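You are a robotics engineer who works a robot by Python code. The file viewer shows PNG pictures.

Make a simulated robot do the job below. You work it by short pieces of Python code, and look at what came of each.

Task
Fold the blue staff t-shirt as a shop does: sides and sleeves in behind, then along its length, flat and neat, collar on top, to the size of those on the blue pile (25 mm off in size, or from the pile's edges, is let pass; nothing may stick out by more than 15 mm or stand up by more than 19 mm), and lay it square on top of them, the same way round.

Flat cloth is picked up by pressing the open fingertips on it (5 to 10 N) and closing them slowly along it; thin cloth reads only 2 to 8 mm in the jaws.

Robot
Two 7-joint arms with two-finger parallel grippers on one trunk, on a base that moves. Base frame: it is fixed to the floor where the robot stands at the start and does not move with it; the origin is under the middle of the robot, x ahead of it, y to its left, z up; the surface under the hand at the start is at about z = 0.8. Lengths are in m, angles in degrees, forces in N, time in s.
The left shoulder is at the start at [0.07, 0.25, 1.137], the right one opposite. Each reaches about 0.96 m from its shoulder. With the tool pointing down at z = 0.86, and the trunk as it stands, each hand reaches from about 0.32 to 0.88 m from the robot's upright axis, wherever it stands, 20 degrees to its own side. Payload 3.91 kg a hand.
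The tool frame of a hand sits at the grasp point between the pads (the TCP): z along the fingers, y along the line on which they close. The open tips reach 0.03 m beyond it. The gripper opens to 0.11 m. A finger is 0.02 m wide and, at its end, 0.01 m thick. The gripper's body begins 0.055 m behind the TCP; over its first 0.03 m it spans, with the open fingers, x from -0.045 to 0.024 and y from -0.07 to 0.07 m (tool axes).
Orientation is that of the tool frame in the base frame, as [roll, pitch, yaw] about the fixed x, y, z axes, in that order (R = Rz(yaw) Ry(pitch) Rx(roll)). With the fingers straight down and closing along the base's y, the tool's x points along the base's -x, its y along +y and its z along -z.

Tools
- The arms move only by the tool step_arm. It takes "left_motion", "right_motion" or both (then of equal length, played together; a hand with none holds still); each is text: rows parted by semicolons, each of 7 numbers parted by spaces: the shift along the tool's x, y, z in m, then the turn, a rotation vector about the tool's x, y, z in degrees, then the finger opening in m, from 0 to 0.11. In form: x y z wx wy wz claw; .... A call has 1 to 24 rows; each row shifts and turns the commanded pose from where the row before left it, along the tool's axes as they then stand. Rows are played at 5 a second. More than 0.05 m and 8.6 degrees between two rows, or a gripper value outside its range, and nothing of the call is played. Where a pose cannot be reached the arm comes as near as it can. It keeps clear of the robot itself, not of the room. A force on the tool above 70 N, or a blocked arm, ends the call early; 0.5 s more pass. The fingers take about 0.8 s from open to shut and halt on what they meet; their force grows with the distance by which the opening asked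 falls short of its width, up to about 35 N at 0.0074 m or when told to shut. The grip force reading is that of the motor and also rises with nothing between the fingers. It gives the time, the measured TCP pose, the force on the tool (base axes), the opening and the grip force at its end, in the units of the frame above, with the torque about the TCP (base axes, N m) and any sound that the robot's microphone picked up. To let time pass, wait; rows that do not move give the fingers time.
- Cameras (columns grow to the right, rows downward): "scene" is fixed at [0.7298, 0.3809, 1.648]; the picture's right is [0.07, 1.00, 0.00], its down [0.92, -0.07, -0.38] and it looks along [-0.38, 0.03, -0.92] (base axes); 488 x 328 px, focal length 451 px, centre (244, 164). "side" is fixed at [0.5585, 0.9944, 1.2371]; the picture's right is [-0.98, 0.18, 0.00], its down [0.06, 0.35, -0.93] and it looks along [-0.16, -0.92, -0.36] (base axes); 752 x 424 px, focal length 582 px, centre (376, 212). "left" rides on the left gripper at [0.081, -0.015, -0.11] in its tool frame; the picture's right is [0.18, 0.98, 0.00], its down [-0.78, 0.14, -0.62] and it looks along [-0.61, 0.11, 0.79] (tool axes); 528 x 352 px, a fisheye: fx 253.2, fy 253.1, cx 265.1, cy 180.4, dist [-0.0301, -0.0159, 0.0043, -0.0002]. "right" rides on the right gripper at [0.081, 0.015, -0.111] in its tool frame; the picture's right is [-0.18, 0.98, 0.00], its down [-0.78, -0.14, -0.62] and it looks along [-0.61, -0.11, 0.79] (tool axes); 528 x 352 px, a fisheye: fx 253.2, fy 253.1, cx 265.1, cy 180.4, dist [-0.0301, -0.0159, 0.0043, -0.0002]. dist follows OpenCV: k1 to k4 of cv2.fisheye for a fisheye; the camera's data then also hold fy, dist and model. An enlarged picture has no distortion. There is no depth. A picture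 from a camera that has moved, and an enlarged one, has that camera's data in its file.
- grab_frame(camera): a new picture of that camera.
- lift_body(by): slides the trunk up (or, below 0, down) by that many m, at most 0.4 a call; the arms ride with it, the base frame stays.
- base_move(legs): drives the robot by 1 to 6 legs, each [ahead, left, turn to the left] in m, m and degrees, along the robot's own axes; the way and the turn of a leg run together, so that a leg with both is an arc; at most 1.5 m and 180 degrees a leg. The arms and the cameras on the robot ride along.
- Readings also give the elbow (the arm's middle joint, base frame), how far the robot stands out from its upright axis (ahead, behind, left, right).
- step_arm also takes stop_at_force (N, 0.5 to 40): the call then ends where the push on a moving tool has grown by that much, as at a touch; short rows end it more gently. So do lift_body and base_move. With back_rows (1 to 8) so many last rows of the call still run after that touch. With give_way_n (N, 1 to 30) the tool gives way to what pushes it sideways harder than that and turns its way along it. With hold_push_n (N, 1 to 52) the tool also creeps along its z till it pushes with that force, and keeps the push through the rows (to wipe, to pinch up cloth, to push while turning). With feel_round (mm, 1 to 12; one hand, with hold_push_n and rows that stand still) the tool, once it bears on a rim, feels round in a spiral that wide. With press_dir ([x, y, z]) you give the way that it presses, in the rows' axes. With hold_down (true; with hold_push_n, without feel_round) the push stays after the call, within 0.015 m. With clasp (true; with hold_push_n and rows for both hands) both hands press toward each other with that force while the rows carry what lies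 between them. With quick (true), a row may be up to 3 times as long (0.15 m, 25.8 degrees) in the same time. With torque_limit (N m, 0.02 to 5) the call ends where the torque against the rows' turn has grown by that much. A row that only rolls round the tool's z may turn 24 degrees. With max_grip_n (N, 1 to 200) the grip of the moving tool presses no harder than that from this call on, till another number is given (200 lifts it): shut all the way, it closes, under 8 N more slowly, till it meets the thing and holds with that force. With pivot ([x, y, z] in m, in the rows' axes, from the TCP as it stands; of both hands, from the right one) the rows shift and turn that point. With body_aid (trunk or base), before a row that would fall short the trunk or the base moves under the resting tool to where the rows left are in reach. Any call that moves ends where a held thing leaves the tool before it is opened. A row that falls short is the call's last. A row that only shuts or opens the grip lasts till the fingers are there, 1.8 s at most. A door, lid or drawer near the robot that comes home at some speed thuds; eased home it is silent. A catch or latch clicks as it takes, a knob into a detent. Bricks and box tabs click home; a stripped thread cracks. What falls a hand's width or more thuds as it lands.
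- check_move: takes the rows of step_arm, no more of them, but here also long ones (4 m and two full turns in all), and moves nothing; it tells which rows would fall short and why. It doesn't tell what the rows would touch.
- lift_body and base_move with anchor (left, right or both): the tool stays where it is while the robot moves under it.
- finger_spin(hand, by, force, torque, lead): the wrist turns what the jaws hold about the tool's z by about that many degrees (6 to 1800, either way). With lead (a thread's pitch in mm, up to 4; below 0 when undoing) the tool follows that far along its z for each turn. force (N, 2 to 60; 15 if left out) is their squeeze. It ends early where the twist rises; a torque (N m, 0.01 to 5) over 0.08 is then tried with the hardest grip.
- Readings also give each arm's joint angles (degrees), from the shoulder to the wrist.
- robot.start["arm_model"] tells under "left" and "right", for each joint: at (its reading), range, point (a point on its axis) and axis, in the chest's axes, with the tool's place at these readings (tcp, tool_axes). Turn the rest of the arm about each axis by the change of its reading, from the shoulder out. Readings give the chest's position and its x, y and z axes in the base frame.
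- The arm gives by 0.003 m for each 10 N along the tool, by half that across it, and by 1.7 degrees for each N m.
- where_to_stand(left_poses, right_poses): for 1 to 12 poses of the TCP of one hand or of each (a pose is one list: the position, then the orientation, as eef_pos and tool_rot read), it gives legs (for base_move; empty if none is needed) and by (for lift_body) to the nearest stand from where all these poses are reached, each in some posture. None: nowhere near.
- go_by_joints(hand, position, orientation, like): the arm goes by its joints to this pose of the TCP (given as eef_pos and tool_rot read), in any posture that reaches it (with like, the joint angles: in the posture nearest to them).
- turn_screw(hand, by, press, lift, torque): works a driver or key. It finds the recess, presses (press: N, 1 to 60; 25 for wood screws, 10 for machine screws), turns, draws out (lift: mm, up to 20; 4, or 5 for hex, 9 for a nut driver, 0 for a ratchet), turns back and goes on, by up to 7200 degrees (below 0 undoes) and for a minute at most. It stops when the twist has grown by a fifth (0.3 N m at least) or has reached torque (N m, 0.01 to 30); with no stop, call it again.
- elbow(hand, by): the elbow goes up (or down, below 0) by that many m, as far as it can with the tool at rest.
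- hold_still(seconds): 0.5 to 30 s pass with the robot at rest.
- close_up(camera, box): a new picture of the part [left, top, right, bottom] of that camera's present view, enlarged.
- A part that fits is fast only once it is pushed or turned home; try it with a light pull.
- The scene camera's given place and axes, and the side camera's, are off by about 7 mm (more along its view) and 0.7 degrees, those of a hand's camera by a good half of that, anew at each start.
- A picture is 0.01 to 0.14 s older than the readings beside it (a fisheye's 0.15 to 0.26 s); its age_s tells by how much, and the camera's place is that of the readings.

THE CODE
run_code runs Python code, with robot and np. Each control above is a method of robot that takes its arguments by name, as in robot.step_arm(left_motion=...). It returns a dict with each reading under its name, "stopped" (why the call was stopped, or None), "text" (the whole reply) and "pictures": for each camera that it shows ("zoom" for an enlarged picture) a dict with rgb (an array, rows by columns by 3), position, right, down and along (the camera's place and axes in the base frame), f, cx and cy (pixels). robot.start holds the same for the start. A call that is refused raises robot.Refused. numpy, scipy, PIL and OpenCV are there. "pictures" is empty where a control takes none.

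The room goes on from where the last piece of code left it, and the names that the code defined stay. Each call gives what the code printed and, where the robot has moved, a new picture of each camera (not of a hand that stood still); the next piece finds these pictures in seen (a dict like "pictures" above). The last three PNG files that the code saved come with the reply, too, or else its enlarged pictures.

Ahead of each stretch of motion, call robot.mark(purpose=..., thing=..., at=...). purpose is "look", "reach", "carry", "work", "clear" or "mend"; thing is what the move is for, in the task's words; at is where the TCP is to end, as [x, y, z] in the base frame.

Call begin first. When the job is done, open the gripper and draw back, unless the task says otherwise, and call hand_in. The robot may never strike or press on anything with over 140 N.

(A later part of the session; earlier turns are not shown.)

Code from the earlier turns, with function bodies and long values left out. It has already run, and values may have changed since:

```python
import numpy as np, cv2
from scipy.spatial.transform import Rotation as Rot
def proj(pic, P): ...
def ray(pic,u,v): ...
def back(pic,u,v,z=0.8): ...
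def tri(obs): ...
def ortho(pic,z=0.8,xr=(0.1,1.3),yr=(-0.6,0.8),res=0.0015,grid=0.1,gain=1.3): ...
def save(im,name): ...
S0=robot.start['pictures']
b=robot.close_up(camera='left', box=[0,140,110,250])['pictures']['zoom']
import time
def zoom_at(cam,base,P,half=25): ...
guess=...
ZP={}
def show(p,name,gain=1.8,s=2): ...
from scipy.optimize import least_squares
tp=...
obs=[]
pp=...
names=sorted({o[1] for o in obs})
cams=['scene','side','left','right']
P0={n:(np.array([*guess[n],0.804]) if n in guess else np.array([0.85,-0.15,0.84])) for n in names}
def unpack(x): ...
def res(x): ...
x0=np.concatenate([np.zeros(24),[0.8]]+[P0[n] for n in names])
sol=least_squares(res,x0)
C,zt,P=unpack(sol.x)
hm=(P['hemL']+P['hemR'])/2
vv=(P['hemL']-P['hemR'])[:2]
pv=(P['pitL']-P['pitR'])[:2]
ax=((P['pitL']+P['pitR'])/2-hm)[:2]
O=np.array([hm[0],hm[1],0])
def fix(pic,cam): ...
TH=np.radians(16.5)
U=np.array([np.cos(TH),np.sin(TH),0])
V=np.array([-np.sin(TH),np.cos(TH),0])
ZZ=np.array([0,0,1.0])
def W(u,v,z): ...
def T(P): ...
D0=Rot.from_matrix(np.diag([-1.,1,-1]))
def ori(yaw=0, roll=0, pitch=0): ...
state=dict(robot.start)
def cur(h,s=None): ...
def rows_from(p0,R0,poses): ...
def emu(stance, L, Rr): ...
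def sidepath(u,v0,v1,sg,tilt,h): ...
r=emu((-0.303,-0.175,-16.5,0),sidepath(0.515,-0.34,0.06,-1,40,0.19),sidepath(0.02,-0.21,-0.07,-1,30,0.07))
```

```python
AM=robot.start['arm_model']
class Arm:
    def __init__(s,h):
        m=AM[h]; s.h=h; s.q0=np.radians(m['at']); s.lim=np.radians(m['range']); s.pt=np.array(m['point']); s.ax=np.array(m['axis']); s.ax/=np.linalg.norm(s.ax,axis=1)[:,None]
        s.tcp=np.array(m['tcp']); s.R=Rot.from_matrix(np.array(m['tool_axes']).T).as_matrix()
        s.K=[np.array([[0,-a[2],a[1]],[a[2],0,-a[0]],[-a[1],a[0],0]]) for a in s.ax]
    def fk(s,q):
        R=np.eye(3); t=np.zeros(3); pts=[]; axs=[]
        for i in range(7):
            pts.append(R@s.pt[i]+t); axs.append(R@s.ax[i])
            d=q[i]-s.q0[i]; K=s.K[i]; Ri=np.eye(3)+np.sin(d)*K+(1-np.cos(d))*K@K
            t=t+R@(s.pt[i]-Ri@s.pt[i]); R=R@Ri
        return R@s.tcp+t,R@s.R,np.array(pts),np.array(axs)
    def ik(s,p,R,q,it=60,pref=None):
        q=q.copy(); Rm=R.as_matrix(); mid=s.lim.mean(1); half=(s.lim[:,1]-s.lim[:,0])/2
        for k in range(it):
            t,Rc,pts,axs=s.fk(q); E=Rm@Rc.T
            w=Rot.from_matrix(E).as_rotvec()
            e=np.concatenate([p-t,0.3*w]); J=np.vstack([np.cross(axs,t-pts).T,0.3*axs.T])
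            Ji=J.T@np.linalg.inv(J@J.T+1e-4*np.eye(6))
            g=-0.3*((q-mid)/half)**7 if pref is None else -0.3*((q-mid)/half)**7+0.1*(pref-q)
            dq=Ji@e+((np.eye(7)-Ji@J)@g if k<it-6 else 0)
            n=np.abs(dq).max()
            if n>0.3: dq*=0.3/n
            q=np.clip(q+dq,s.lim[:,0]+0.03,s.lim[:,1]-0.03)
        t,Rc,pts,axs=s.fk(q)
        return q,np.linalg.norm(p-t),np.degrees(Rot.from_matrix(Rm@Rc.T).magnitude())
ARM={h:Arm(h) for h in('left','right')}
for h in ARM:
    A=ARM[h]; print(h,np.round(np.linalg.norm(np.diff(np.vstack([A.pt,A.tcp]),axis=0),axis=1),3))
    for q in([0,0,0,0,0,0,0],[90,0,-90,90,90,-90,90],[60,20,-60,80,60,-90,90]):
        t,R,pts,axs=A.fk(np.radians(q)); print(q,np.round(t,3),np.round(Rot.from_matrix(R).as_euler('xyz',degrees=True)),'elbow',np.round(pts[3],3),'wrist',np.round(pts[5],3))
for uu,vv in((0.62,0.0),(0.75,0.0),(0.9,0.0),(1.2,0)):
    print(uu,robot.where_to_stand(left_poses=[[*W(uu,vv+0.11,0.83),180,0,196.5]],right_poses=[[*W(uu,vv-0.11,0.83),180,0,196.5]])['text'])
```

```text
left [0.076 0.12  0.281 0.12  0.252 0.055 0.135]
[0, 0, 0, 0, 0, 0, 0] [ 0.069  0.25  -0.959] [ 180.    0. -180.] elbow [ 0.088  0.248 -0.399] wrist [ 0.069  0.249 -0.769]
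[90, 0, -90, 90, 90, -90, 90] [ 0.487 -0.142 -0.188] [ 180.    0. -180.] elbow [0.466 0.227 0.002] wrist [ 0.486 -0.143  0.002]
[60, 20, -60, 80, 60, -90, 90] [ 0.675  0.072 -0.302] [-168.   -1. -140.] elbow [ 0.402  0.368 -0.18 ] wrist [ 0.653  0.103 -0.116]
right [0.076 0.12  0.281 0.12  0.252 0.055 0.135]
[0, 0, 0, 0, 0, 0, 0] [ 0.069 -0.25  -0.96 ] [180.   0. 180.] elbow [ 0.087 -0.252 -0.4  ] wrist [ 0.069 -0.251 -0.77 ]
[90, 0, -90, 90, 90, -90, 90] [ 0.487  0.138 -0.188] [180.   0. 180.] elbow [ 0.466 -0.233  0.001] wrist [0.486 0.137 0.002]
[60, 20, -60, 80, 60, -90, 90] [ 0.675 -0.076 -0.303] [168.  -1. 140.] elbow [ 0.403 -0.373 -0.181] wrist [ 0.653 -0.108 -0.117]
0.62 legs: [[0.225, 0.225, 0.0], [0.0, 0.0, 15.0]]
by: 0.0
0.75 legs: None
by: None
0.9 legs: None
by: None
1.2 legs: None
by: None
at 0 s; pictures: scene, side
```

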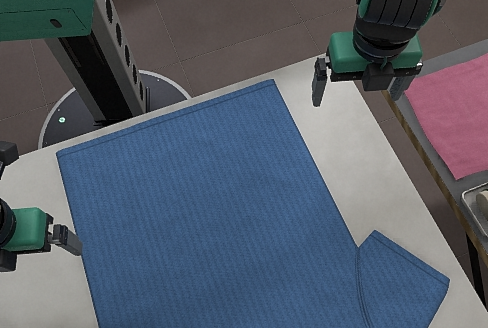

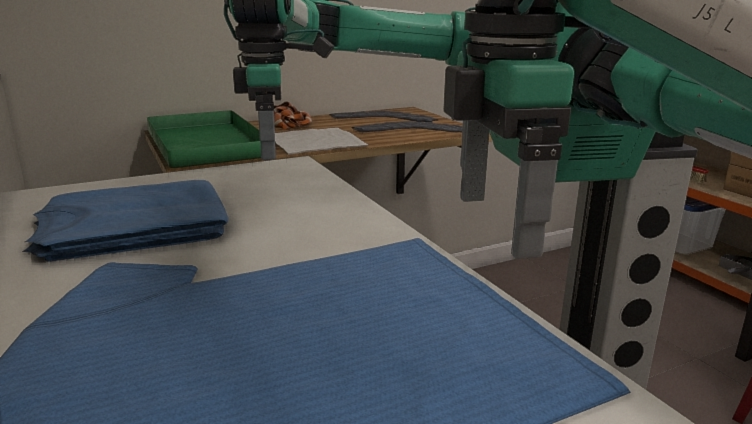

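```python
def P6(p,R): return [*np.round(p,4),*np.round(R.as_euler('xyz',degrees=True),2)]
def stand(L,Rr):
    kw={}
    if L: kw['left_poses']=[P6(p,R) for p,R,*_ in L]
    if Rr: kw['right_poses']=[P6(p,R) for p,R,*_ in Rr]
    r=robot.where_to_stand(**kw)
    if r.get('legs') is None: return None
    x,y,h=state['robot x, y, heading']
    for a_,l_,t_ in r['legs']:
        c_,s_=np.cos(np.radians(h)),np.sin(np.radians(h)); x+=a_*c_-l_*s_; y+=a_*s_+l_*c_; h+=t_
    return np.round(T([x,y,0])[:2],3),round(h-np.degrees(TH),1),r['by'],r['legs']
print('pile',stand([(W(0.62,-0.46,0.87),ori())],[(W(0.62,-0.68,0.87),ori())]))
fR=sidepath(0.515,-0.34,0.06,-1,40,0.19); nR=sidepath(0.02,-0.21,-0.07,-1,30,0.07)
fL=sidepath(0.515,0.34,-0.06,1,40,0.19); nL=sidepath(0.02,0.21,0.07,1,30,0.07)
print('R fold left far',stand(fR,nR)); print('R fold right far',stand(nR,fR))
print('L fold left far',stand(fL,nL)); print('L fold right far',stand(nL,fL))
sd=fix(S0['side'],'side')
for uv in[(570,330),(600,330),(657,330),(668,260),(500,150),(560,182),(630,178),(655,130)]:
    d=ray(sd,*uv); print(uv,[np.round(sd['position']+d*(y-sd['position'][1])/d[1],3) for y in(-0.06,0.06,0.17)])
show(robot.close_up(camera='scene',box=[0,0,240,160])['pictures']['zoom'],'a.png',1.5,2)
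```

```text
pile (array([-0.007, -0.498]), np.float64(-1.5), 0.1, [[0.375, -0.225, 0.0], [0.0, 0.0, 15.0]])
R fold left far (array([-0.146,  0.09 ]), np.float64(-76.5), 0.2, [[0.075, 0.3, 0.0], [0.0, 0.0, -60.0]])
R fold right far None
L fold left far (array([-0.039,  0.45 ]), np.float64(-76.5), 0.0, [[0.075, 0.675, 0.0], [0.0, 0.0, -60.0]])
L fold right far (array([-0.116, -0.075]), np.float64(73.5), 0.2, [[0.15, 0.15, 0.0], [0.0, 0.0, 90.0]])
(570, 330) [array([-0.071, -0.06 ,  0.516]), array([0.001, 0.06 , 0.599]), array([0.067, 0.17 , 0.675])]
(600, 330) [array([-0.146, -0.06 ,  0.508]), array([-0.066,  0.06 ,  0.592]), array([0.008, 0.17 , 0.669])]
(657, 330) [array([-0.293, -0.06 ,  0.493]), array([-0.196,  0.06 ,  0.579]), array([-0.107,  0.17 ,  0.657])]
(668, 260) [array([-0.284, -0.06 ,  0.676]), array([-0.188,  0.06 ,  0.741]), array([-0.1 ,  0.17,  0.8 ])]
(500, 150) [array([ 0.133, -0.06 ,  0.946]), array([0.181, 0.06 , 0.98 ]), array([0.226, 0.17 , 1.011])]
(560, 182) [array([-0.002, -0.06 ,  0.873]), array([0.062, 0.06 , 0.916]), array([0.121, 0.17 , 0.954])]
(630, 178) [array([-0.157, -0.06 ,  0.874]), array([-0.075,  0.06 ,  0.916]), array([-0.   ,  0.17 ,  0.955])]
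(655, 130) [array([-0.195, -0.06 ,  0.974]), array([-0.109,  0.06 ,  1.005]), array([-0.03 ,  0.17 ,  1.033])]
at 0 s; pictures: scene, side, a.png
```

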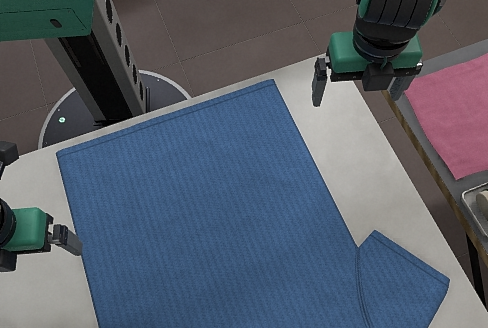

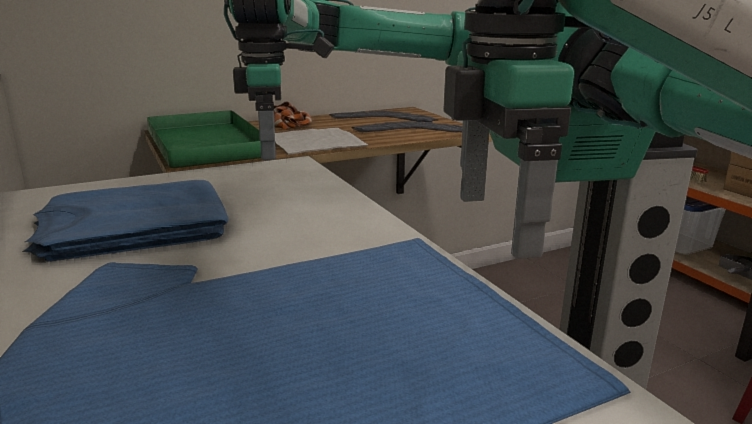

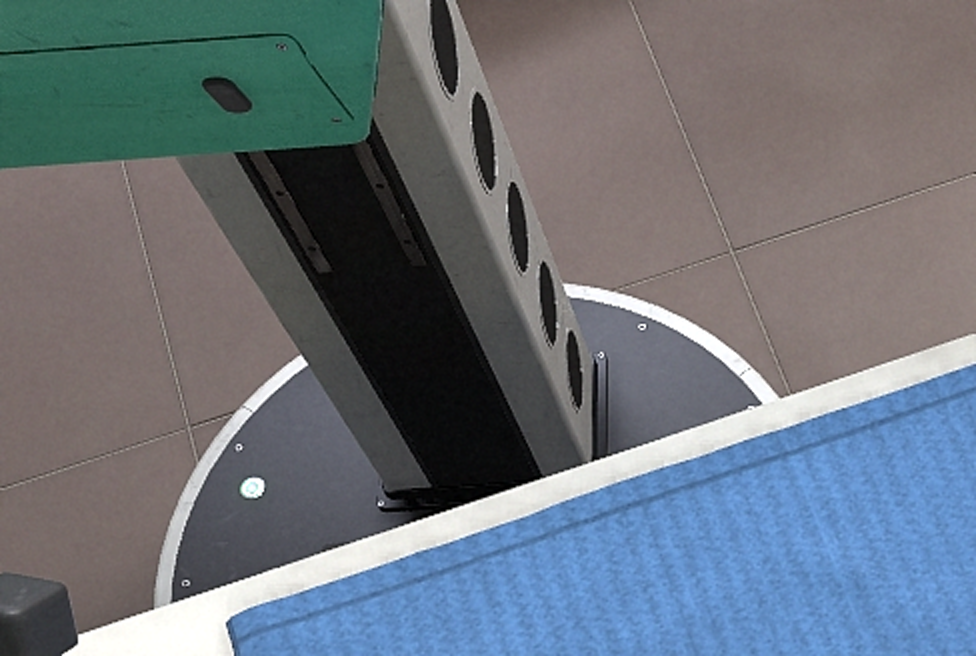

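```python
def segd(a,b,c,d):
    t=np.linspace(0,1,9)[:,None]; p=a+(b-a)*t; e=d-c; s=np.clip((p-c)@e/(e@e+1e-12),0,1)[:,None]
    return np.linalg.norm(p-c-s*e,axis=1).min()
def caps(h,q):
    t,R,pts,_=ARM[h].fk(q); z=R[:,2]; cam=t+R@np.array([0.075,0,-0.11])
    return [(pts[1],pts[3],0.06),(pts[3],pts[5],0.05),(pts[5],t-0.09*z,0.06),(t-0.07*z-0.05*R[:,1],t-0.07*z+0.05*R[:,1],0.03),(cam,cam-0.02*z,0.03),(t-0.05*z,t+0.02*z,0.02)]
def boxd(a,b,lo,hi):
    t=np.linspace(0,1,7)[:,None]; p=a+(b-a)*t
    return np.linalg.norm(np.maximum(0,np.maximum(np.array(lo)-p,p-np.array(hi))),axis=1).min()
def clear(ql,qr):
    L=caps('left',ql); Rr=caps('right',qr)
    m=min(segd(a,b,c,d)-r-s for a,b,r in L for c,d,s in Rr)
    mb=min(min(boxd(a,b,[-0.1,-0.15,-0.19],[0.15,0.15,0.12]),boxd(a,b,[-0.2,-0.09,-1],[-0.06,0.09,0.5]))-r for a,b,r in L[1:]+Rr[1:])
    return m,mb
QP=np.radians([70,35,-75,85,80,-90,90])
def tochest(stance,p,R):
    ru,rv,th,dz=stance; Rs=Rot.from_euler('z',TH+np.radians(th))
    return Rs.inv().apply(p-W(ru,rv,0))-np.array([0.0035,0.0025,1.1365+dz]),Rs.inv()*R
def evalst(stance,L,Rr,verbose=False,q0=None):
    q={h:(QP.copy() if q0 is None else q0[h].copy()) for h in ARM}; worst=[0,1,1,99]
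    for k,(l,r) in enumerate(zip(L,Rr)):
        e=0
        for h,ps in(('left',l),('right',r)):
            q[h],ep,er=ARM[h].ik(*tochest(stance,ps[0],ps[1]),q[h],it=30 if k==0 else 16); e=max(e,ep+er*0.003)
        m,mb=clear(q['left'],q['right']); el=min(np.degrees(q['left'][3]),np.degrees(q['right'][3]))
        worst=[max(worst[0],e),min(worst[1],m),min(worst[2],mb),min(worst[3],el)]
        if verbose: print(k,round(e,4),round(m,3),round(mb,3),np.round(np.degrees(q['left'])),np.round(np.degrees(q['right'])))
        elif e>0.01: break
    return worst
def sp(u,v0,v1,sg,tilt,h,p0=0,p1=0):
    out=[]
    for s in(0,0.5,1.0):
        R=ori(roll=sg*tilt*s,pitch=p0+(p1-p0)*s); tip=W(u,v0+(v1-v0)*s,0.802+h*np.sin(np.pi*s)+0.02*s)
        out.append((tip-R.apply([0,0,0.03]),R,0.0))
    return out
import itertools
t0=time.time()
for ru,p0 in((-0.303,0),(-0.303,20),(-0.2,0),(-0.15,0)):
    f=sp(0.51,-0.34,0.06,-1,35,0.19,p0,p0); n=sp(0.025,-0.21,-0.07,-1,25,0.07); best=[]
    for rv,th,dz in itertools.product((-0.2,-0.1,0,0.1),(-15,-30,-45,-60),(0,0.1,0.2)):
        s_=(ru,rv,th,dz); pw,Rw=tochest(s_,*f[0][:2])
        if np.linalg.norm(pw-0.19*Rw.apply([0,0,1])-[0.069,0.25,0])>0.765: continue
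        w=evalst(s_,f,n)
        if w[0]<0.004: best.append((round(min(w[1],w[2]),3),s_,np.round(w,3)))
    best.sort(key=lambda x:-x[0]); print(ru,p0,time.time()-t0); [print('  ',x) for x in best[:5]]
```

```text
-0.303 0 0.39579200744628906
-0.303 20 0.9317069053649902
   (np.float64(0.093), (-0.303, 0, -45, 0.2), array([ 0.   ,  0.145,  0.093, 17.602]))
-0.2 0 1.641319751739502
   (np.float64(0.027), (-0.2, 0, -45, 0.2), array([0.0000e+00, 2.0600e-01, 2.7000e-02, 3.6926e+01]))
   (np.float64(0.002), (-0.2, -0.1, -30, 0.2), array([0.0000e+00, 1.8000e-01, 2.0000e-03, 3.6817e+01]))
   (np.float64(-0.005), (-0.2, 0.1, -45, 0), array([ 0.0000e+00,  1.1500e-01, -5.0000e-03,  2.9657e+01]))
   (np.float64(-0.024), (-0.2, 0.1, -60, 0.1), array([ 0.0000e+00,  1.4000e-01, -2.4000e-02,  4.9918e+01]))
   (np.float64(-0.03), (-0.2, 0, -30, 0), array([ 0.0000e+00,  8.1000e-02, -3.0000e-02,  3.3613e+01]))
-0.15 0 2.3830552101135254
   (np.float64(0.001), (-0.15, 0, -45, 0.2), array([0.0000e+00, 2.1000e-01, 1.0000e-03, 5.1304e+01]))
   (np.float64(-0.01), (-0.15, -0.1, -30, 0.2), array([ 0.0000e+00,  1.7700e-01, -1.0000e-02,  5.2321e+01]))
   (np.float64(-0.025), (-0.15, 0.1, -45, 0.1), array([ 0.0000e+00,  1.8200e-01, -2.5000e-02,  3.5193e+01]))
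   (np.float64(-0.035), (-0.15, 0, -30, 0.1), array([ 0.0000e+00,  1.4800e-01, -3.5000e-02,  3.9962e+01]))
   (np.float64(-0.035), (-0.15, 0.1, -45, 0), array([ 0.0000e+00,  1.2100e-01, -3.5000e-02,  4.6403e+01]))
at 0 s; pictures: none, as the robot has not moved
```

```python
t0=time.time()
for ru,p0 in((-0.303,15),(-0.303,25),(-0.25,0),(-0.22,0),(-0.19,0)):
    f=sp(0.51,-0.34,0.06,-1,45,0.19,p0,p0); n=sp(0.025,-0.21,-0.07,-1,35,0.07); best=[]
    for rv,th,dz in itertools.product((-0.15,-0.1,-0.05,0,0.05,0.1),(-30,-40,-50,-60,-70),(0.1,0.15,0.2,0.25,0.3)):
        s_=(ru,rv,th,dz); pw,Rw=tochest(s_,*f[0][:2])
        if np.linalg.norm(pw-0.19*Rw.apply([0,0,1])-[0.069,0.25,0])>0.755: continue
        w=evalst(s_,f,n)
        if w[0]<0.004: best.append((round(float(min(w[1],w[2],(w[3]-20)/400)),3),s_,np.round(w,3).tolist()))
    best.sort(key=lambda x:-x[0]); print(ru,p0,time.time()-t0); [print('  ',x) for x in best[:4]]
```

```text
-0.303 15 1.5154345035552979
-0.303 25 3.295758008956909
-0.25 0 4.940348386764526
-0.22 0 6.970285654067993
   (0.047, (-0.22, -0.05, -70, 0.25), [0.004, 0.179, 0.047, 64.708])
   (0.018, (-0.22, -0.05, -50, 0.3), [0.0, 0.241, 0.098, 27.301])
-0.19 0 9.23434042930603
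   (0.048, (-0.19, -0.05, -50, 0.3), [0.0, 0.25, 0.08, 39.38])
   (0.036, (-0.19, -0.1, -40, 0.3), [0.0, 0.246, 0.094, 34.586])
   (0.033, (-0.19, -0.05, -70, 0.25), [0.003, 0.182, 0.033, 70.709])
   (0.033, (-0.19, 0.05, -50, 0.2), [0.0, 0.218, 0.036, 33.12])
at 0 s; pictures: none, as the robot has not moved
```

```python
f=sp(0.51,-0.34,0.06,-1,45,0.19,20,20); n=sp(0.025,-0.21,-0.07,-1,35,0.07)
for s_ in[(-0.303,0,-45,0.2),(-0.303,-0.05,-45,0.25)]:
    print(s_); evalst(s_,f,n,True)
f=sp(0.51,-0.34,0.06,-1,45,0.19,0,0)
for s_ in[(-0.2,0,-50,0.2),(-0.2,-0.05,-50,0.3)]:
    print(s_); evalst(s_,f,n,True)
print('right far')
for ru,p0,p1 in((-0.303,0,30),(-0.22,0,25),(-0.15,0,20),(-0.15,0,0)):
    f=sp(0.51,-0.34,0.06,-1,45,0.19,p0,p1); best=[]
    for rv,th,dz in itertools.product((-0.4,-0.3,-0.2,-0.1,0),(15,30,45,60,75),(0,0.1,0.2,0.3)):
        s_=(ru,rv,th,dz); pw,Rw=tochest(s_,*f[2][:2])
        if np.linalg.norm(pw-0.19*Rw.apply([0,0,1])-[0.069,-0.25,0])>0.755: continue
        w=evalst(s_,n,f)
        if w[0]<0.004: best.append((round(float(min(w[1],w[2],(w[3]-20)/400)),3),s_,np.round(w,3).tolist()))
    best.sort(key=lambda x:-x[0]); print(ru,p0,p1); [print('  ',x) for x in best[:4]]
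```

```text
(-0.303, 0, -45, 0.2)
0 0.0 0.145 0.195 [ 63.  11. -79.  18.  57. -55.  62.] [  53.    7. -100.   94.   52.  -80.   49.]
1 0.0 0.207 0.084 [ 59.  67. -71.  92.  64. -54.  79.] [  63.  -10. -109.   97.   56.  -98.   69.]
2 0.0459 0.23 0.114 [ -7.  66. -20.  75. 126. -22.   1.] [  46.  -21. -115.   76.   39. -112.   67.]
(-0.303, -0.05, -45, 0.25)
0 0.0 0.164 0.178 [ 58.  16. -79.  24.  56. -52.  64.] [  45.    2. -100.   87.   45.  -79.   49.]
1 0.0 0.217 0.095 [ 53.  71. -72.  92.  64. -46.  77.] [  51.  -14. -107.   89.   45. -100.   65.]
2 0.092 0.257 0.109 [-10.  58. -13.  64. 130. -30. -13.] [  29.  -21. -109.   63.   18. -111.   57.]
(-0.2, 0, -50, 0.2)
0 0.0 0.259 0.136 [ 59.  28. -78.  46.  72. -70.  69.] [  50.   13. -104.  108.   46.  -83.   52.]
1 0.0 0.185 0.013 [ 53.  77. -67. 102.  87. -57.  71.] [  61.   -8. -114.  112.   53. -101.   77.]
2 0.091 0.23 0.079 [  3.  84. -58.  82. 162. -31. -36.] [  46.  -21. -124.   91.   43. -113.   79.]
(-0.2, -0.05, -50, 0.3)
0 0.0 0.265 0.165 [ 51.  25. -77.  36.  72. -60.  62.] [  36.    8. -102.   93.   34.  -79.   47.]
1 0.0 0.25 0.095 [ 40.  78. -68.  97.  87. -44.  64.] [  37.   -7. -110.   97.   29. -104.   63.]
2 0.0 0.268 0.09 [-18.  62. -20.  63. 148. -42. -25.] [  17.  -18. -112.   70.    5. -111.   57.]
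right far
-0.303 0 30
   (0.02, (-0.303, -0.1, 30, 0.1), [0.0, 0.117, 0.041, 27.93])
-0.22 0 25
   (0.061, (-0.22, -0.3, 75, 0.2), [0.0, 0.207, 0.077, 44.38])
   (0.058, (-0.22, -0.1, 60, 0.3), [0.0, 0.236, 0.058, 51.249])
   (0.035, (-0.22, -0.2, 60, 0.2), [0.0, 0.19, 0.035, 51.684])
   (0.025, (-0.22, -0.2, 75, 0.2), [0.0, 0.154, 0.025, 67.175])
-0.15 0 20
   (0.063, (-0.15, -0.3, 75, 0.2), [0.0, 0.217, 0.063, 54.332])
   (0.062, (-0.15, 0, 30, 0.3), [0.0, 0.24, 0.074, 44.731])
   (0.049, (-0.15, -0.1, 45, 0.3), [0.0, 0.261, 0.049, 42.585])
   (0.044, (-0.15, -0.2, 75, 0.3), [0.0, 0.256, 0.044, 56.119])
-0.15 0 0
   (0.044, (-0.15, -0.2, 75, 0.3), [0.0, 0.256, 0.044, 40.769])
   (0.042, (-0.15, -0.3, 75, 0.2), [0.0, 0.217, 0.063, 36.941])
   (0.025, (-0.15, -0.1, 60, 0.3), [0.0, 0.245, 0.025, 46.865])
   (0.01, (-0.15, -0.2, 60, 0.2), [0.0, 0.199, 0.01, 45.603])
at 0 s; pictures: none, as the robot has not moved
```

```python
def upd(r,quiet=False):
    global state
    state=dict(state); state.update({k:v for k,v in r.items() if k!='pictures'})
    if not quiet:
        print('t',r.get('time'),'stopped',r.get('stopped'))
        for h in('left','right'):
            if h+'_eef_pos' in r:
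                p,R=cur(h); tip=p+R.apply([0,0,0.03])
                print(' ',h,'tip uvz',np.round(T(tip),4),'F',r.get(h+'_ft_force'),'w',r.get(h+'_grip_width'),'gf',r.get(h+'_finger_force'),'q',r.get(h+'_joint angles'))
    return r
robot.mark(purpose='reach',thing='blue staff t-shirt, right side',at=list(W(0.025,-0.21,0.83)))
r=upd(robot.lift_body(by=0.2)); print(r['text'])
G1={c:robot.grab_frame(camera=c)['pictures'][c] for c in('left','right')}
```

```text
t 2.9 stopped None
  left tip uvz [0.2351 0.2676 1.2652] F [-0.2, 0.3, -0.3] w 0.1099 gf 0.0 q [-53.3, 85.1, 79.8, 109.9, 96.3, -115.4, 17.0]
  right tip uvz [ 0.271  -0.2585  1.2071] F [-0.1, -0.2, -0.1] w 0.1099 gf 0.1 q [94.9, 6.0, -82.6, 82.6, 93.8, -98.4, 77.3]
time: 2.9
left_eef_pos: [0.3899, 0.5768, 1.2952]
left_tool_rot: [-180.0, 0.2, -179.7]
left_ft_force: [-0.2, 0.3, -0.3]
left_torque: [-0.03, -0.03, 0.0]
left_grip_width: 0.1099
left_finger_force: 0.0
left_joint angles: [-53.3, 85.1, 79.8, 109.9, 96.3, -115.4, 17.0]
left_elbow: [0.0598, 0.65, 1.3251]
right_eef_pos: [0.5739, 0.0827, 1.2371]
right_tool_rot: [-179.8, -0.1, 179.8]
right_ft_force: [-0.1, -0.2, -0.1]
right_torque: [0.02, -0.02, 0.0]
right_grip_width: 0.1099
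right_finger_force: 0.1
right_joint angles: [94.9, 6.0, -82.6, 82.6, 93.8, -98.4, 77.3]
right_elbow: [0.4679, -0.2721, 1.3738]
trunk travel left (down, up): [-0.772, 0.168]
robot x, y, heading: [0.0003, -0.0014, 0.0]
stands out: [0.62, 0.29, 0.72, 0.34]
chest position: [0.0048, 0.0031, 1.3364]
chest axes: [[1.0, 0.0, -0.0035], [0.0, 1.0, -0.0023], [0.0035, 0.0023, 1.0]]
at 3 s; pictures: scene, right, left, side
```

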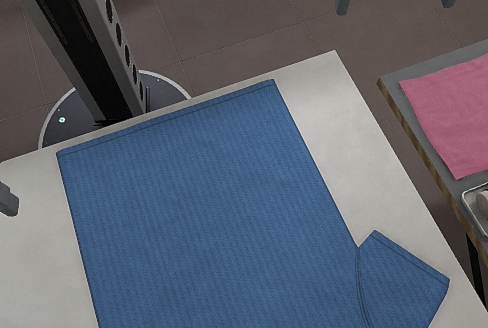

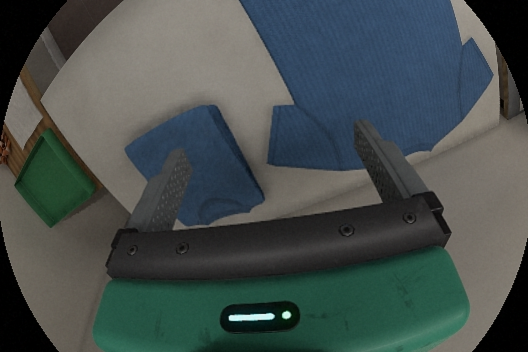

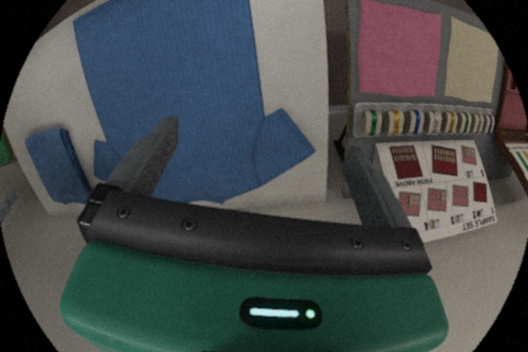

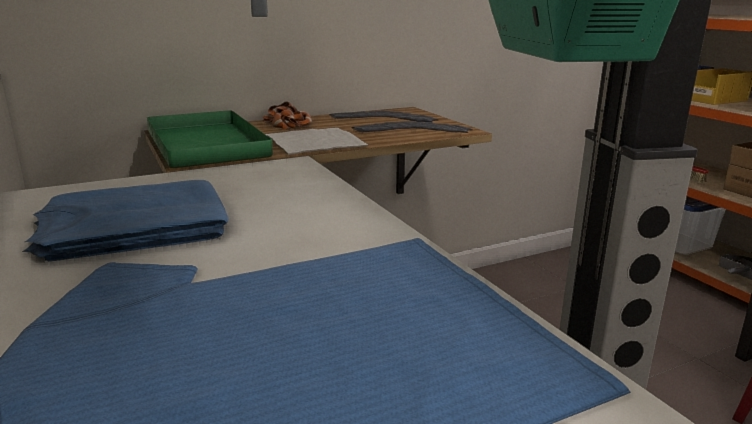

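```python
def orthoT(pic,z=0.803,ur=(-0.1,0.75),vr=(-0.9,0.5),res=0.001,grid=0.05,gain=1.5):
    us=np.arange(ur[1],ur[0],-res); vs=np.arange(vr[1],vr[0],-res)
    A_,B_=np.meshgrid(us,vs,indexing='ij')
    P_=O+A_[...,None]*U+B_[...,None]*V+z*ZZ
    uv=proj(pic,P_).astype(np.float32)
    im=cv2.remap(pic['rgb'],uv[...,0]-0.5,uv[...,1]-0.5,cv2.INTER_CUBIC)
    im=np.clip(im.astype(float)*gain,0,255).astype(np.uint8).copy()
    if grid:
        ov=im.copy()
        for x in np.arange(np.ceil(ur[0]/grid-1e-6)*grid,ur[1],grid):
            i=int(round((ur[1]-x)/res)); cv2.line(ov,(0,i),(im.shape[1],i),(255,255,0),1)
        for y in np.arange(np.ceil(vr[0]/grid-1e-6)*grid,vr[1],grid):
            j=int(round((vr[1]-y)/res)); cv2.line(ov,(j,0),(j,im.shape[0]),(255,255,0),1)
        im=cv2.addWeighted(im,0.78,ov,0.22,0)
        for x in np.arange(np.ceil(ur[0]/grid-1e-6)*grid,ur[1],grid):
            cv2.putText(im,'%.2f'%x,(2,int(round((ur[1]-x)/res))-2),0,0.38,(255,0,0),1)
        for y in np.arange(np.ceil(vr[0]/grid-1e-6)*grid,vr[1],grid):
            cv2.putText(im,'%.2f'%y,(int(round((vr[1]-y)/res))+2,12),0,0.38,(255,0,0),1)
    return im
ZP['r1']=robot.close_up(camera='right',box=[115,90,275,240])['pictures']['zoom']
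ZP['r1c']=robot.close_up(camera='right',box=[300,100,450,200])['pictures']['zoom']
show(ZP['r1'],'a.png')
save(orthoT(fix(ZP['r1'],'right'),z=0.835,ur=(0.25,0.72),vr=(-0.78,-0.33),res=0.0005,gain=1.8),'b.png')
save(np.vstack([orthoT(fix(G1['right'],'right'),ur=(0.2,0.75),vr=(-0.45,0.5)),orthoT(fix(G1['left'],'left'),ur=(0.2,0.75),vr=(-0.45,0.5))]),'c.png')
```

```text
at 3 s; pictures: a.png, b.png, c.png
```

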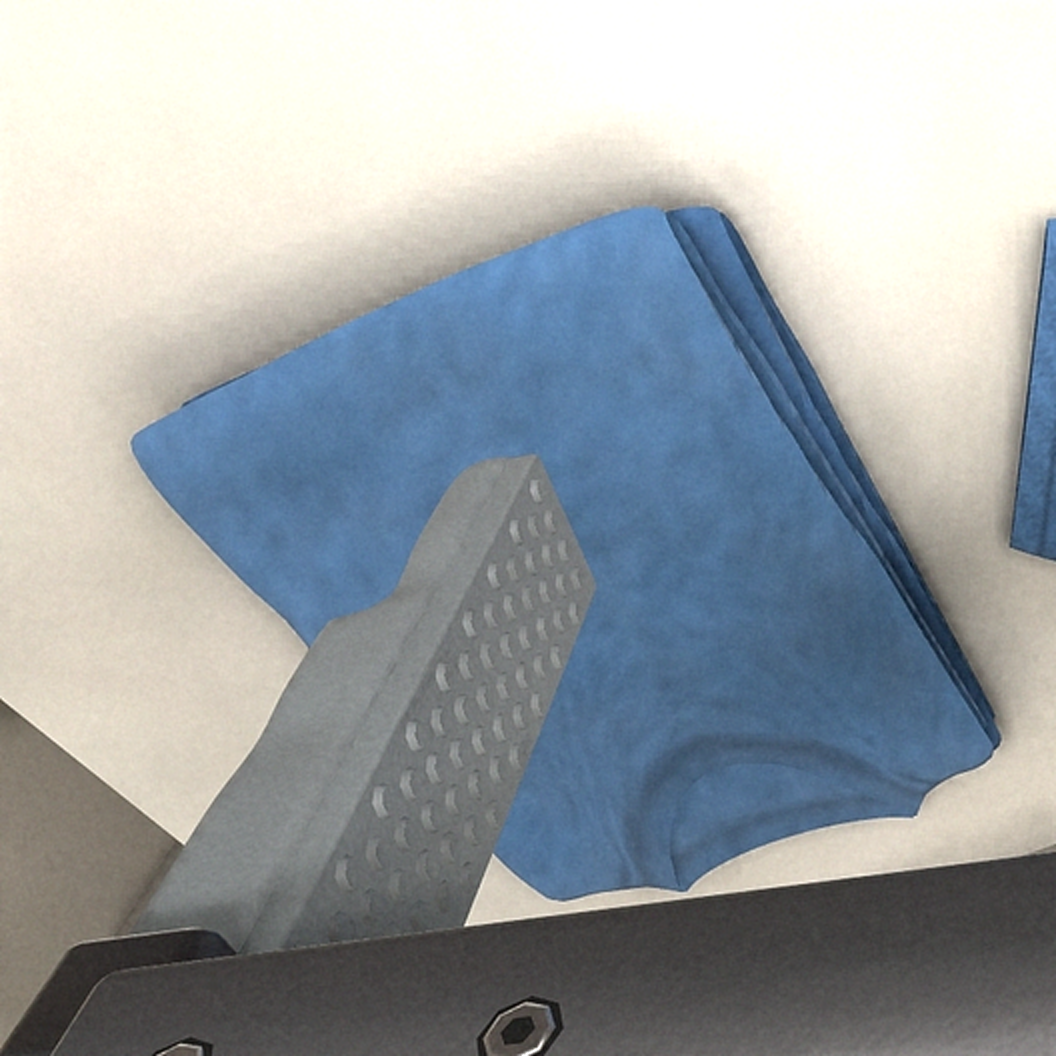

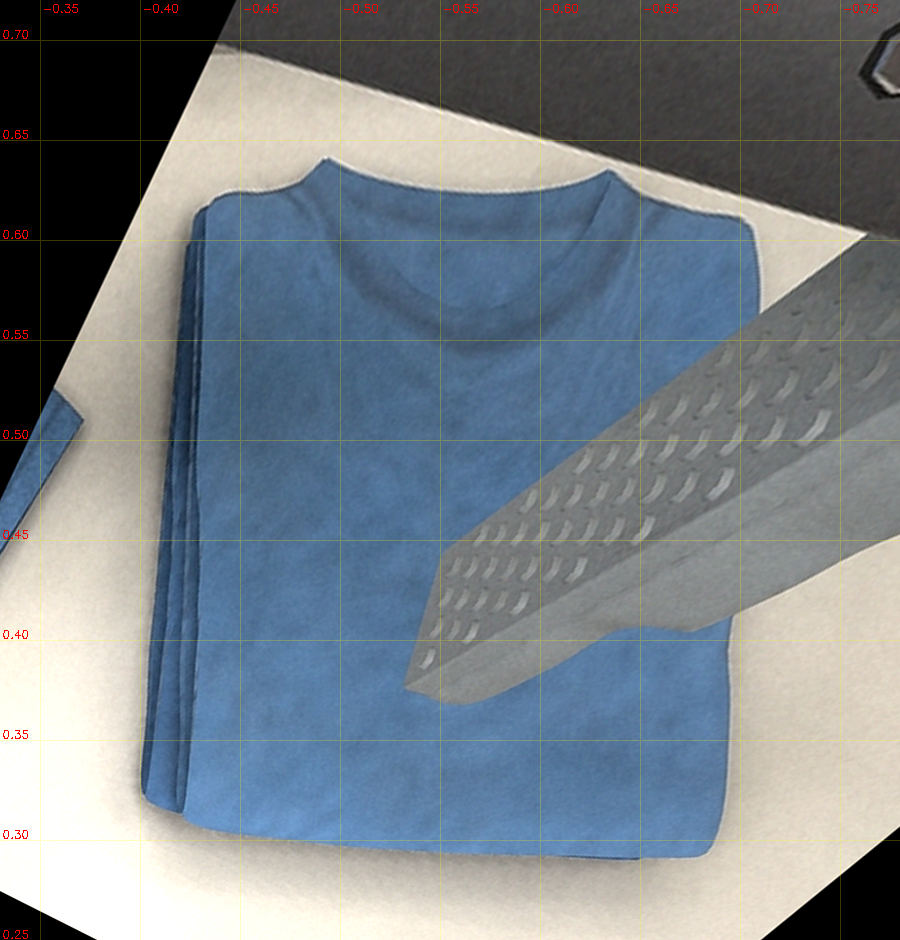

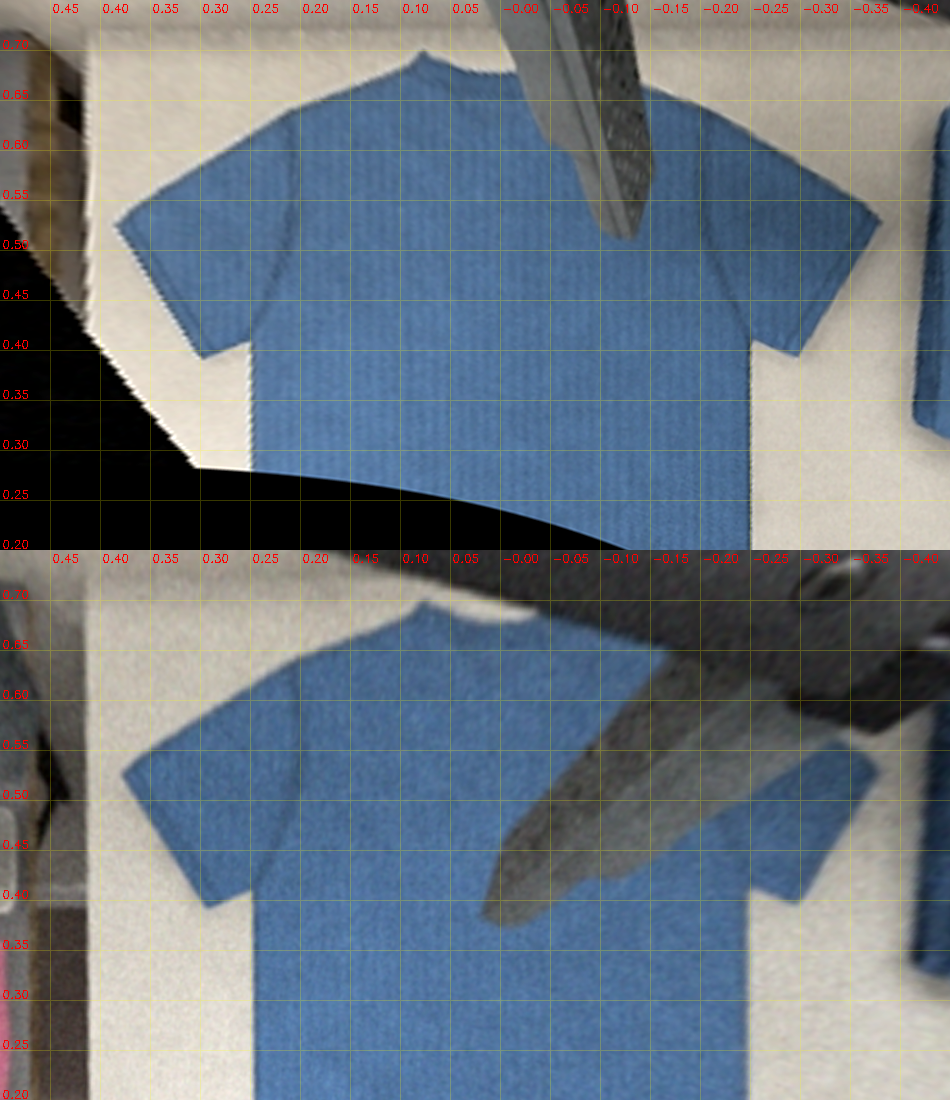

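```python
from scipy.spatial.transform import Slerp
from scipy.interpolate import PchipInterpolator
def ease(s): return s*s*(3-2*s)
def path(keys,n=None,dmax=0.04,amax=7.0,smooth=True,knots=None):
    # keys: list of (p,R,g), first is the start; flowing curve through them
    P_=np.array([k[0] for k in keys]); Rs=Rot.concatenate([k[1] for k in keys]); G=np.array([k[2] for k in keys])
    seg=np.array([max(np.linalg.norm(P_[i+1]-P_[i])/dmax,np.degrees((Rs[i].inv()*Rs[i+1]).magnitude())/amax,1e-3) for i in range(len(keys)-1)])
    t=np.concatenate([[0],np.cumsum(seg)]); tot=t[-1]; t=t/tot if knots is None else np.array(knots,float)
    if n is None: n=max(2,int(np.ceil(tot*(1.3 if smooth else 1))))
    s=np.arange(1,n+1)/n
    if smooth: s=0.45*s+0.55*ease(s)
    s=np.clip(s,0,1); pp=PchipInterpolator(t,P_)(s) if len(keys)>2 else P_[0]+s[:,None]*(P_[1]-P_[0])
    RR=Slerp(t,Rs)(s); gg=np.interp(s,t,G)
    return [(pp[i],RR[i],gg[i]) for i in range(n)]
def tipP(u,v,z,R,g): return (W(u,v,z)-R.apply([0,0,0.03]),R,g)
GR={'left':0.11,'right':0.11}
def here(h): return (*cur(h),GR[h])
def kwrows(L=None,Rr=None):
    kw={}
    if L: kw['left_motion']=rows_from(*cur('left'),L)
    if Rr: kw['right_motion']=rows_from(*cur('right'),Rr)
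    return kw
def chk(L=None,Rr=None):
    r=robot.check_move(**kwrows(L,Rr)); print(r['text']); return r
def go(L=None,Rr=None,quiet=False,**kw):
    r=robot.step_arm(**kwrows(L,Rr),**kw)
    if L: GR['left']=L[-1][2]
    if Rr: GR['right']=Rr[-1][2]
    return upd(r,quiet)
for nm,(a_,b_,c_) in {'spL':((917,815),(65,552),None),'spR':((683,890),(118,372),None),'shL':((990,760),(195,579),None),'shR':((555,899),(248,258),None),'NL':((665,210),(1405,408),None),'NR':((131,442),(1285,146),None)}.items():
    P_,e=tri([(fix(ZP['r1'],'right'),a_[0]/2,a_[1]/2),(fix(ZP['side'],'side'),b_[0]/2,b_[1]/2)]); print(nm,np.round(T(P_),4),e)
pth=path([here('right'),tipP(-0.01,-0.25,0.875,ori(yaw=30),0.05)]); print(len(pth))
r=chk(Rr=pth)
```

```text
spL [ 0.6538 -0.4992  0.8202] [array([0. , 0.4]), array([0.7, 0.6])]
spR [ 0.6491 -0.6495  0.8173] [array([0. , 0.4]), array([0.5, 0.5])]
shL [ 0.6217 -0.4388  0.8324] [array([-0.4, -2.3]), array([-4.4, -2.5])]
shR [ 0.6141 -0.7097  0.8282] [array([0. , 0.7]), array([0.9, 0.8])]
NL [ 0.316  -0.4232  0.83  ] [array([0.7, 3.2]), array([4.1, 1.1])]
NR [ 0.2975 -0.6926  0.8256] [array([0.8, 2.6]), array([3.2, 1.2])]
15
every row is in reach
at 3 s; pictures: scene, side
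```

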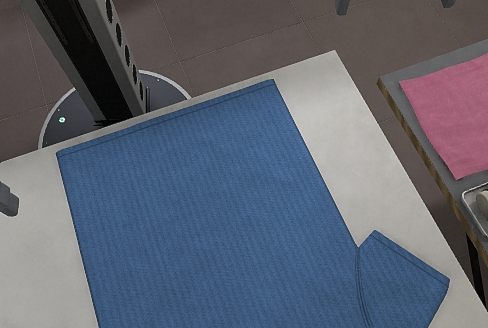

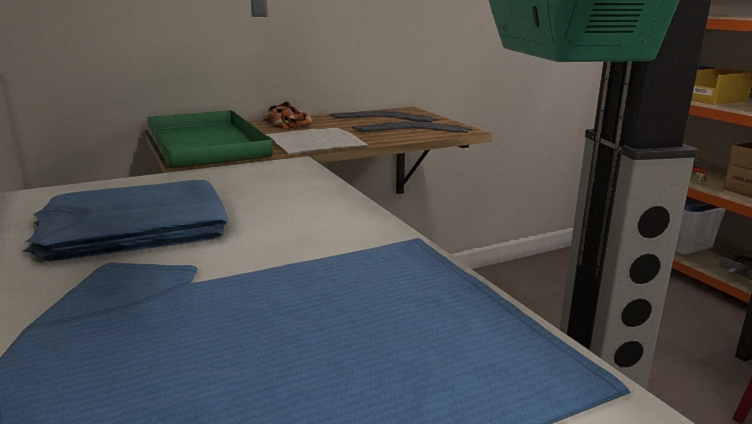

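```python
r=go(Rr=pth)
z=robot.close_up(camera='right',box=[0,0,528,352])['pictures']['zoom']; show(z,'a.png',1.8,2)
```

```text
t 7.0 stopped None
  left tip uvz [0.2349 0.2674 1.266 ] F [0.2, 0.1, 0.1] w 0.1099 gf 0.1 q [-53.3, 85.2, 79.8, 109.8, 96.3, -115.4, 16.9]
  right tip uvz [-0.0103 -0.2497  0.8749] F [0.0, 0.0, 0.2] w 0.0489 gf 0.0 q [68.0, 13.7, -113.1, 120.0, 56.5, -77.8, 67.8]
at 7 s; pictures: scene, right, side, a.png
```

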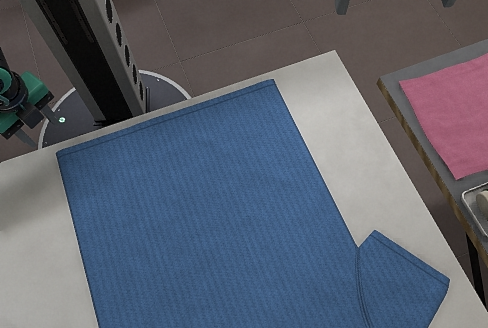

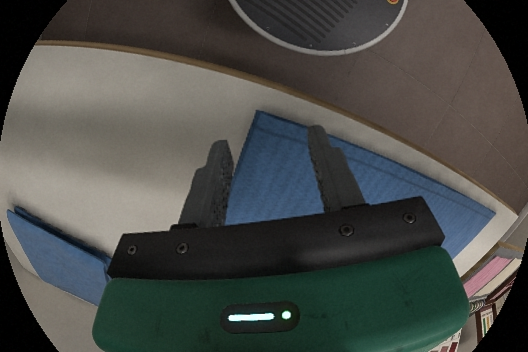

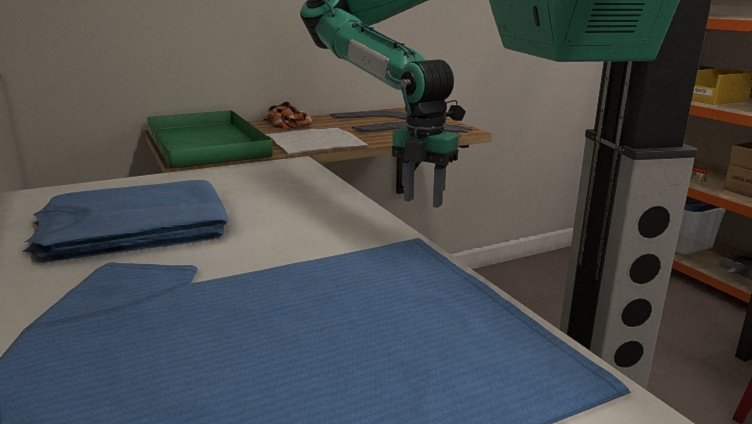

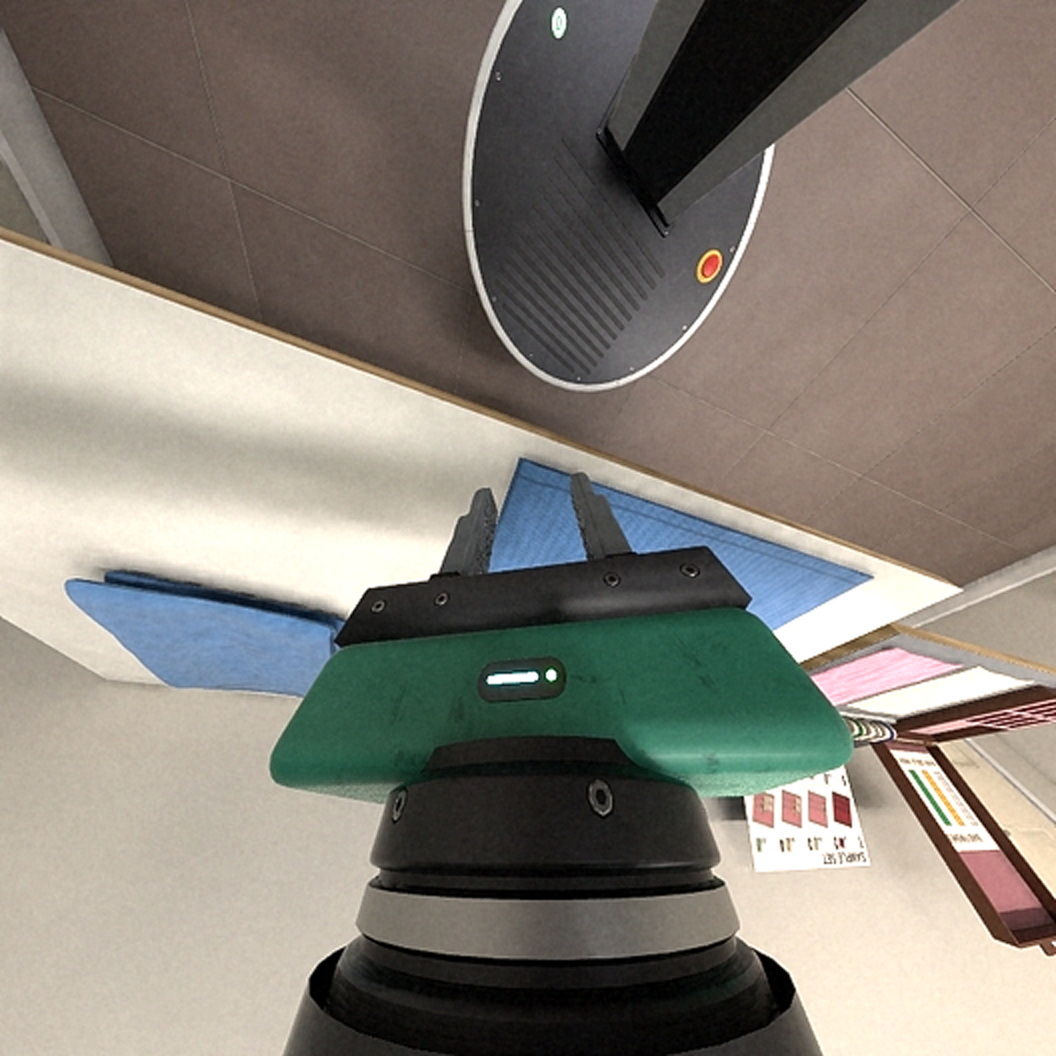

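```python
def colclear(stance):
    ru,rv,th,dz=stance; c_,s_=np.cos(np.radians(th)),np.sin(np.radians(th))
    return -0.02-max(ru+x*c_-y*s_ for x in(-0.2,-0.05) for y in(-0.1,0.1))
def sp5(u,v0,v1,sg,tilt,h,p0=0,p1=0,n=5):
    out=[]
    for s in np.linspace(0,1,n):
        R=ori(roll=sg*tilt*s,pitch=p0+(p1-p0)*s); tip=W(u,v0+(v1-v0)*s,0.802+h*np.sin(np.pi*s)+0.02*s)
        out.append((tip-R.apply([0,0,0.03]),R,0.0))
    return out
def score(w): return round(float(min(w[1],w[2],(w[3]-15)/400)),3) if w[0]<0.004 else -1
t0=time.time(); out=[]
fR=sp5(0.51,-0.34,0.07,-1,45,0.19,0,10); nR=sp5(0.025,-0.21,-0.06,-1,35,0.07)
fL=sp5(0.51,0.34,-0.07,1,45,0.19,0,15); nL=sp5(0.025,0.21,0.06,1,35,0.07)
for s_ in itertools.product((-0.2,-0.15,-0.11),(-0.1,-0.05,0,0.05,0.1,0.15,0.2),(-30,-40,-50,-60,-70),(0.15,0.2,0.25,0.3,0.35)):
    if colclear(s_)<0.035: continue
    okR=np.linalg.norm((lambda pw,Rw:pw-0.19*Rw.apply([0,0,1])-[0.069,0.25,0])(*tochest(s_,*fR[0][:2])))<0.755
    okL=np.linalg.norm((lambda pw,Rw:pw-0.19*Rw.apply([0,0,1])-[0.069,0.25,0])(*tochest(s_,*fL[-1][:2])))<0.755
    a_=score(evalst(s_,fR,nR)) if okR else -1; b_=score(evalst(s_,fL,nL)) if okL else -1
    out.append((a_,b_,s_,round(colclear(s_),3)))
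print(time.time()-t0)
for key in(lambda x:-min(x[0],x[1]),lambda x:-x[0],lambda x:-x[1]):
    out.sort(key=key); [print(x) for x in out[:8]]; print()
```

```text
14.849776268005371
(0.037, 0.037, (-0.15, 0, -40, 0.25), np.float64(0.104))
(0.047, 0.03, (-0.15, 0.05, -50, 0.25), np.float64(0.086))
(0.028, 0.013, (-0.2, 0.1, -70, 0.2), np.float64(0.103))
(0.056, 0.012, (-0.2, 0.05, -60, 0.25), np.float64(0.118))
(0.045, 0.011, (-0.11, 0, -40, 0.25), np.float64(0.064))
(0.044, 0.003, (-0.2, 0.15, -70, 0.2), np.float64(0.103))
(0.034, 0.001, (-0.2, 0.1, -60, 0.2), np.float64(0.118))
(0.0, -0.004, (-0.15, 0, -40, 0.2), np.float64(0.104))

(0.062, -1, (-0.2, 0.05, -70, 0.3), np.float64(0.103))
(0.06, -1, (-0.2, 0, -60, 0.3), np.float64(0.118))
(0.058, -1, (-0.2, 0.1, -70, 0.25), np.float64(0.103))
(0.056, 0.012, (-0.2, 0.05, -60, 0.25), np.float64(0.118))
(0.055, -0.013, (-0.15, 0, -50, 0.3), np.float64(0.086))
(0.052, -1, (-0.2, -0.05, -50, 0.3), np.float64(0.136))
(0.052, -1, (-0.2, 0.05, -70, 0.25), np.float64(0.103))
(0.05, -0.05, (-0.15, 0, -60, 0.35), np.float64(0.068))

(-1, 0.055, (-0.2, 0.2, -70, 0.25), np.float64(0.103))
(-1, 0.055, (-0.15, 0, -30, 0.3), np.float64(0.123))
(-1, 0.055, (-0.15, 0.2, -60, 0.25), np.float64(0.068))
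(-1, 0.054, (-0.15, 0.05, -40, 0.3), np.float64(0.104))
(-1, 0.051, (-0.2, 0.05, -50, 0.3), np.float64(0.136))
(-1, 0.051, (-0.2, 0.1, -60, 0.3), np.float64(0.118))
(-1, 0.051, (-0.15, 0.2, -70, 0.3), np.float64(0.053))
(-1, 0.05, (-0.11, 0.2, -50, 0.25), np.float64(0.046))
at 7 s; pictures: none, as the robot has not moved
```

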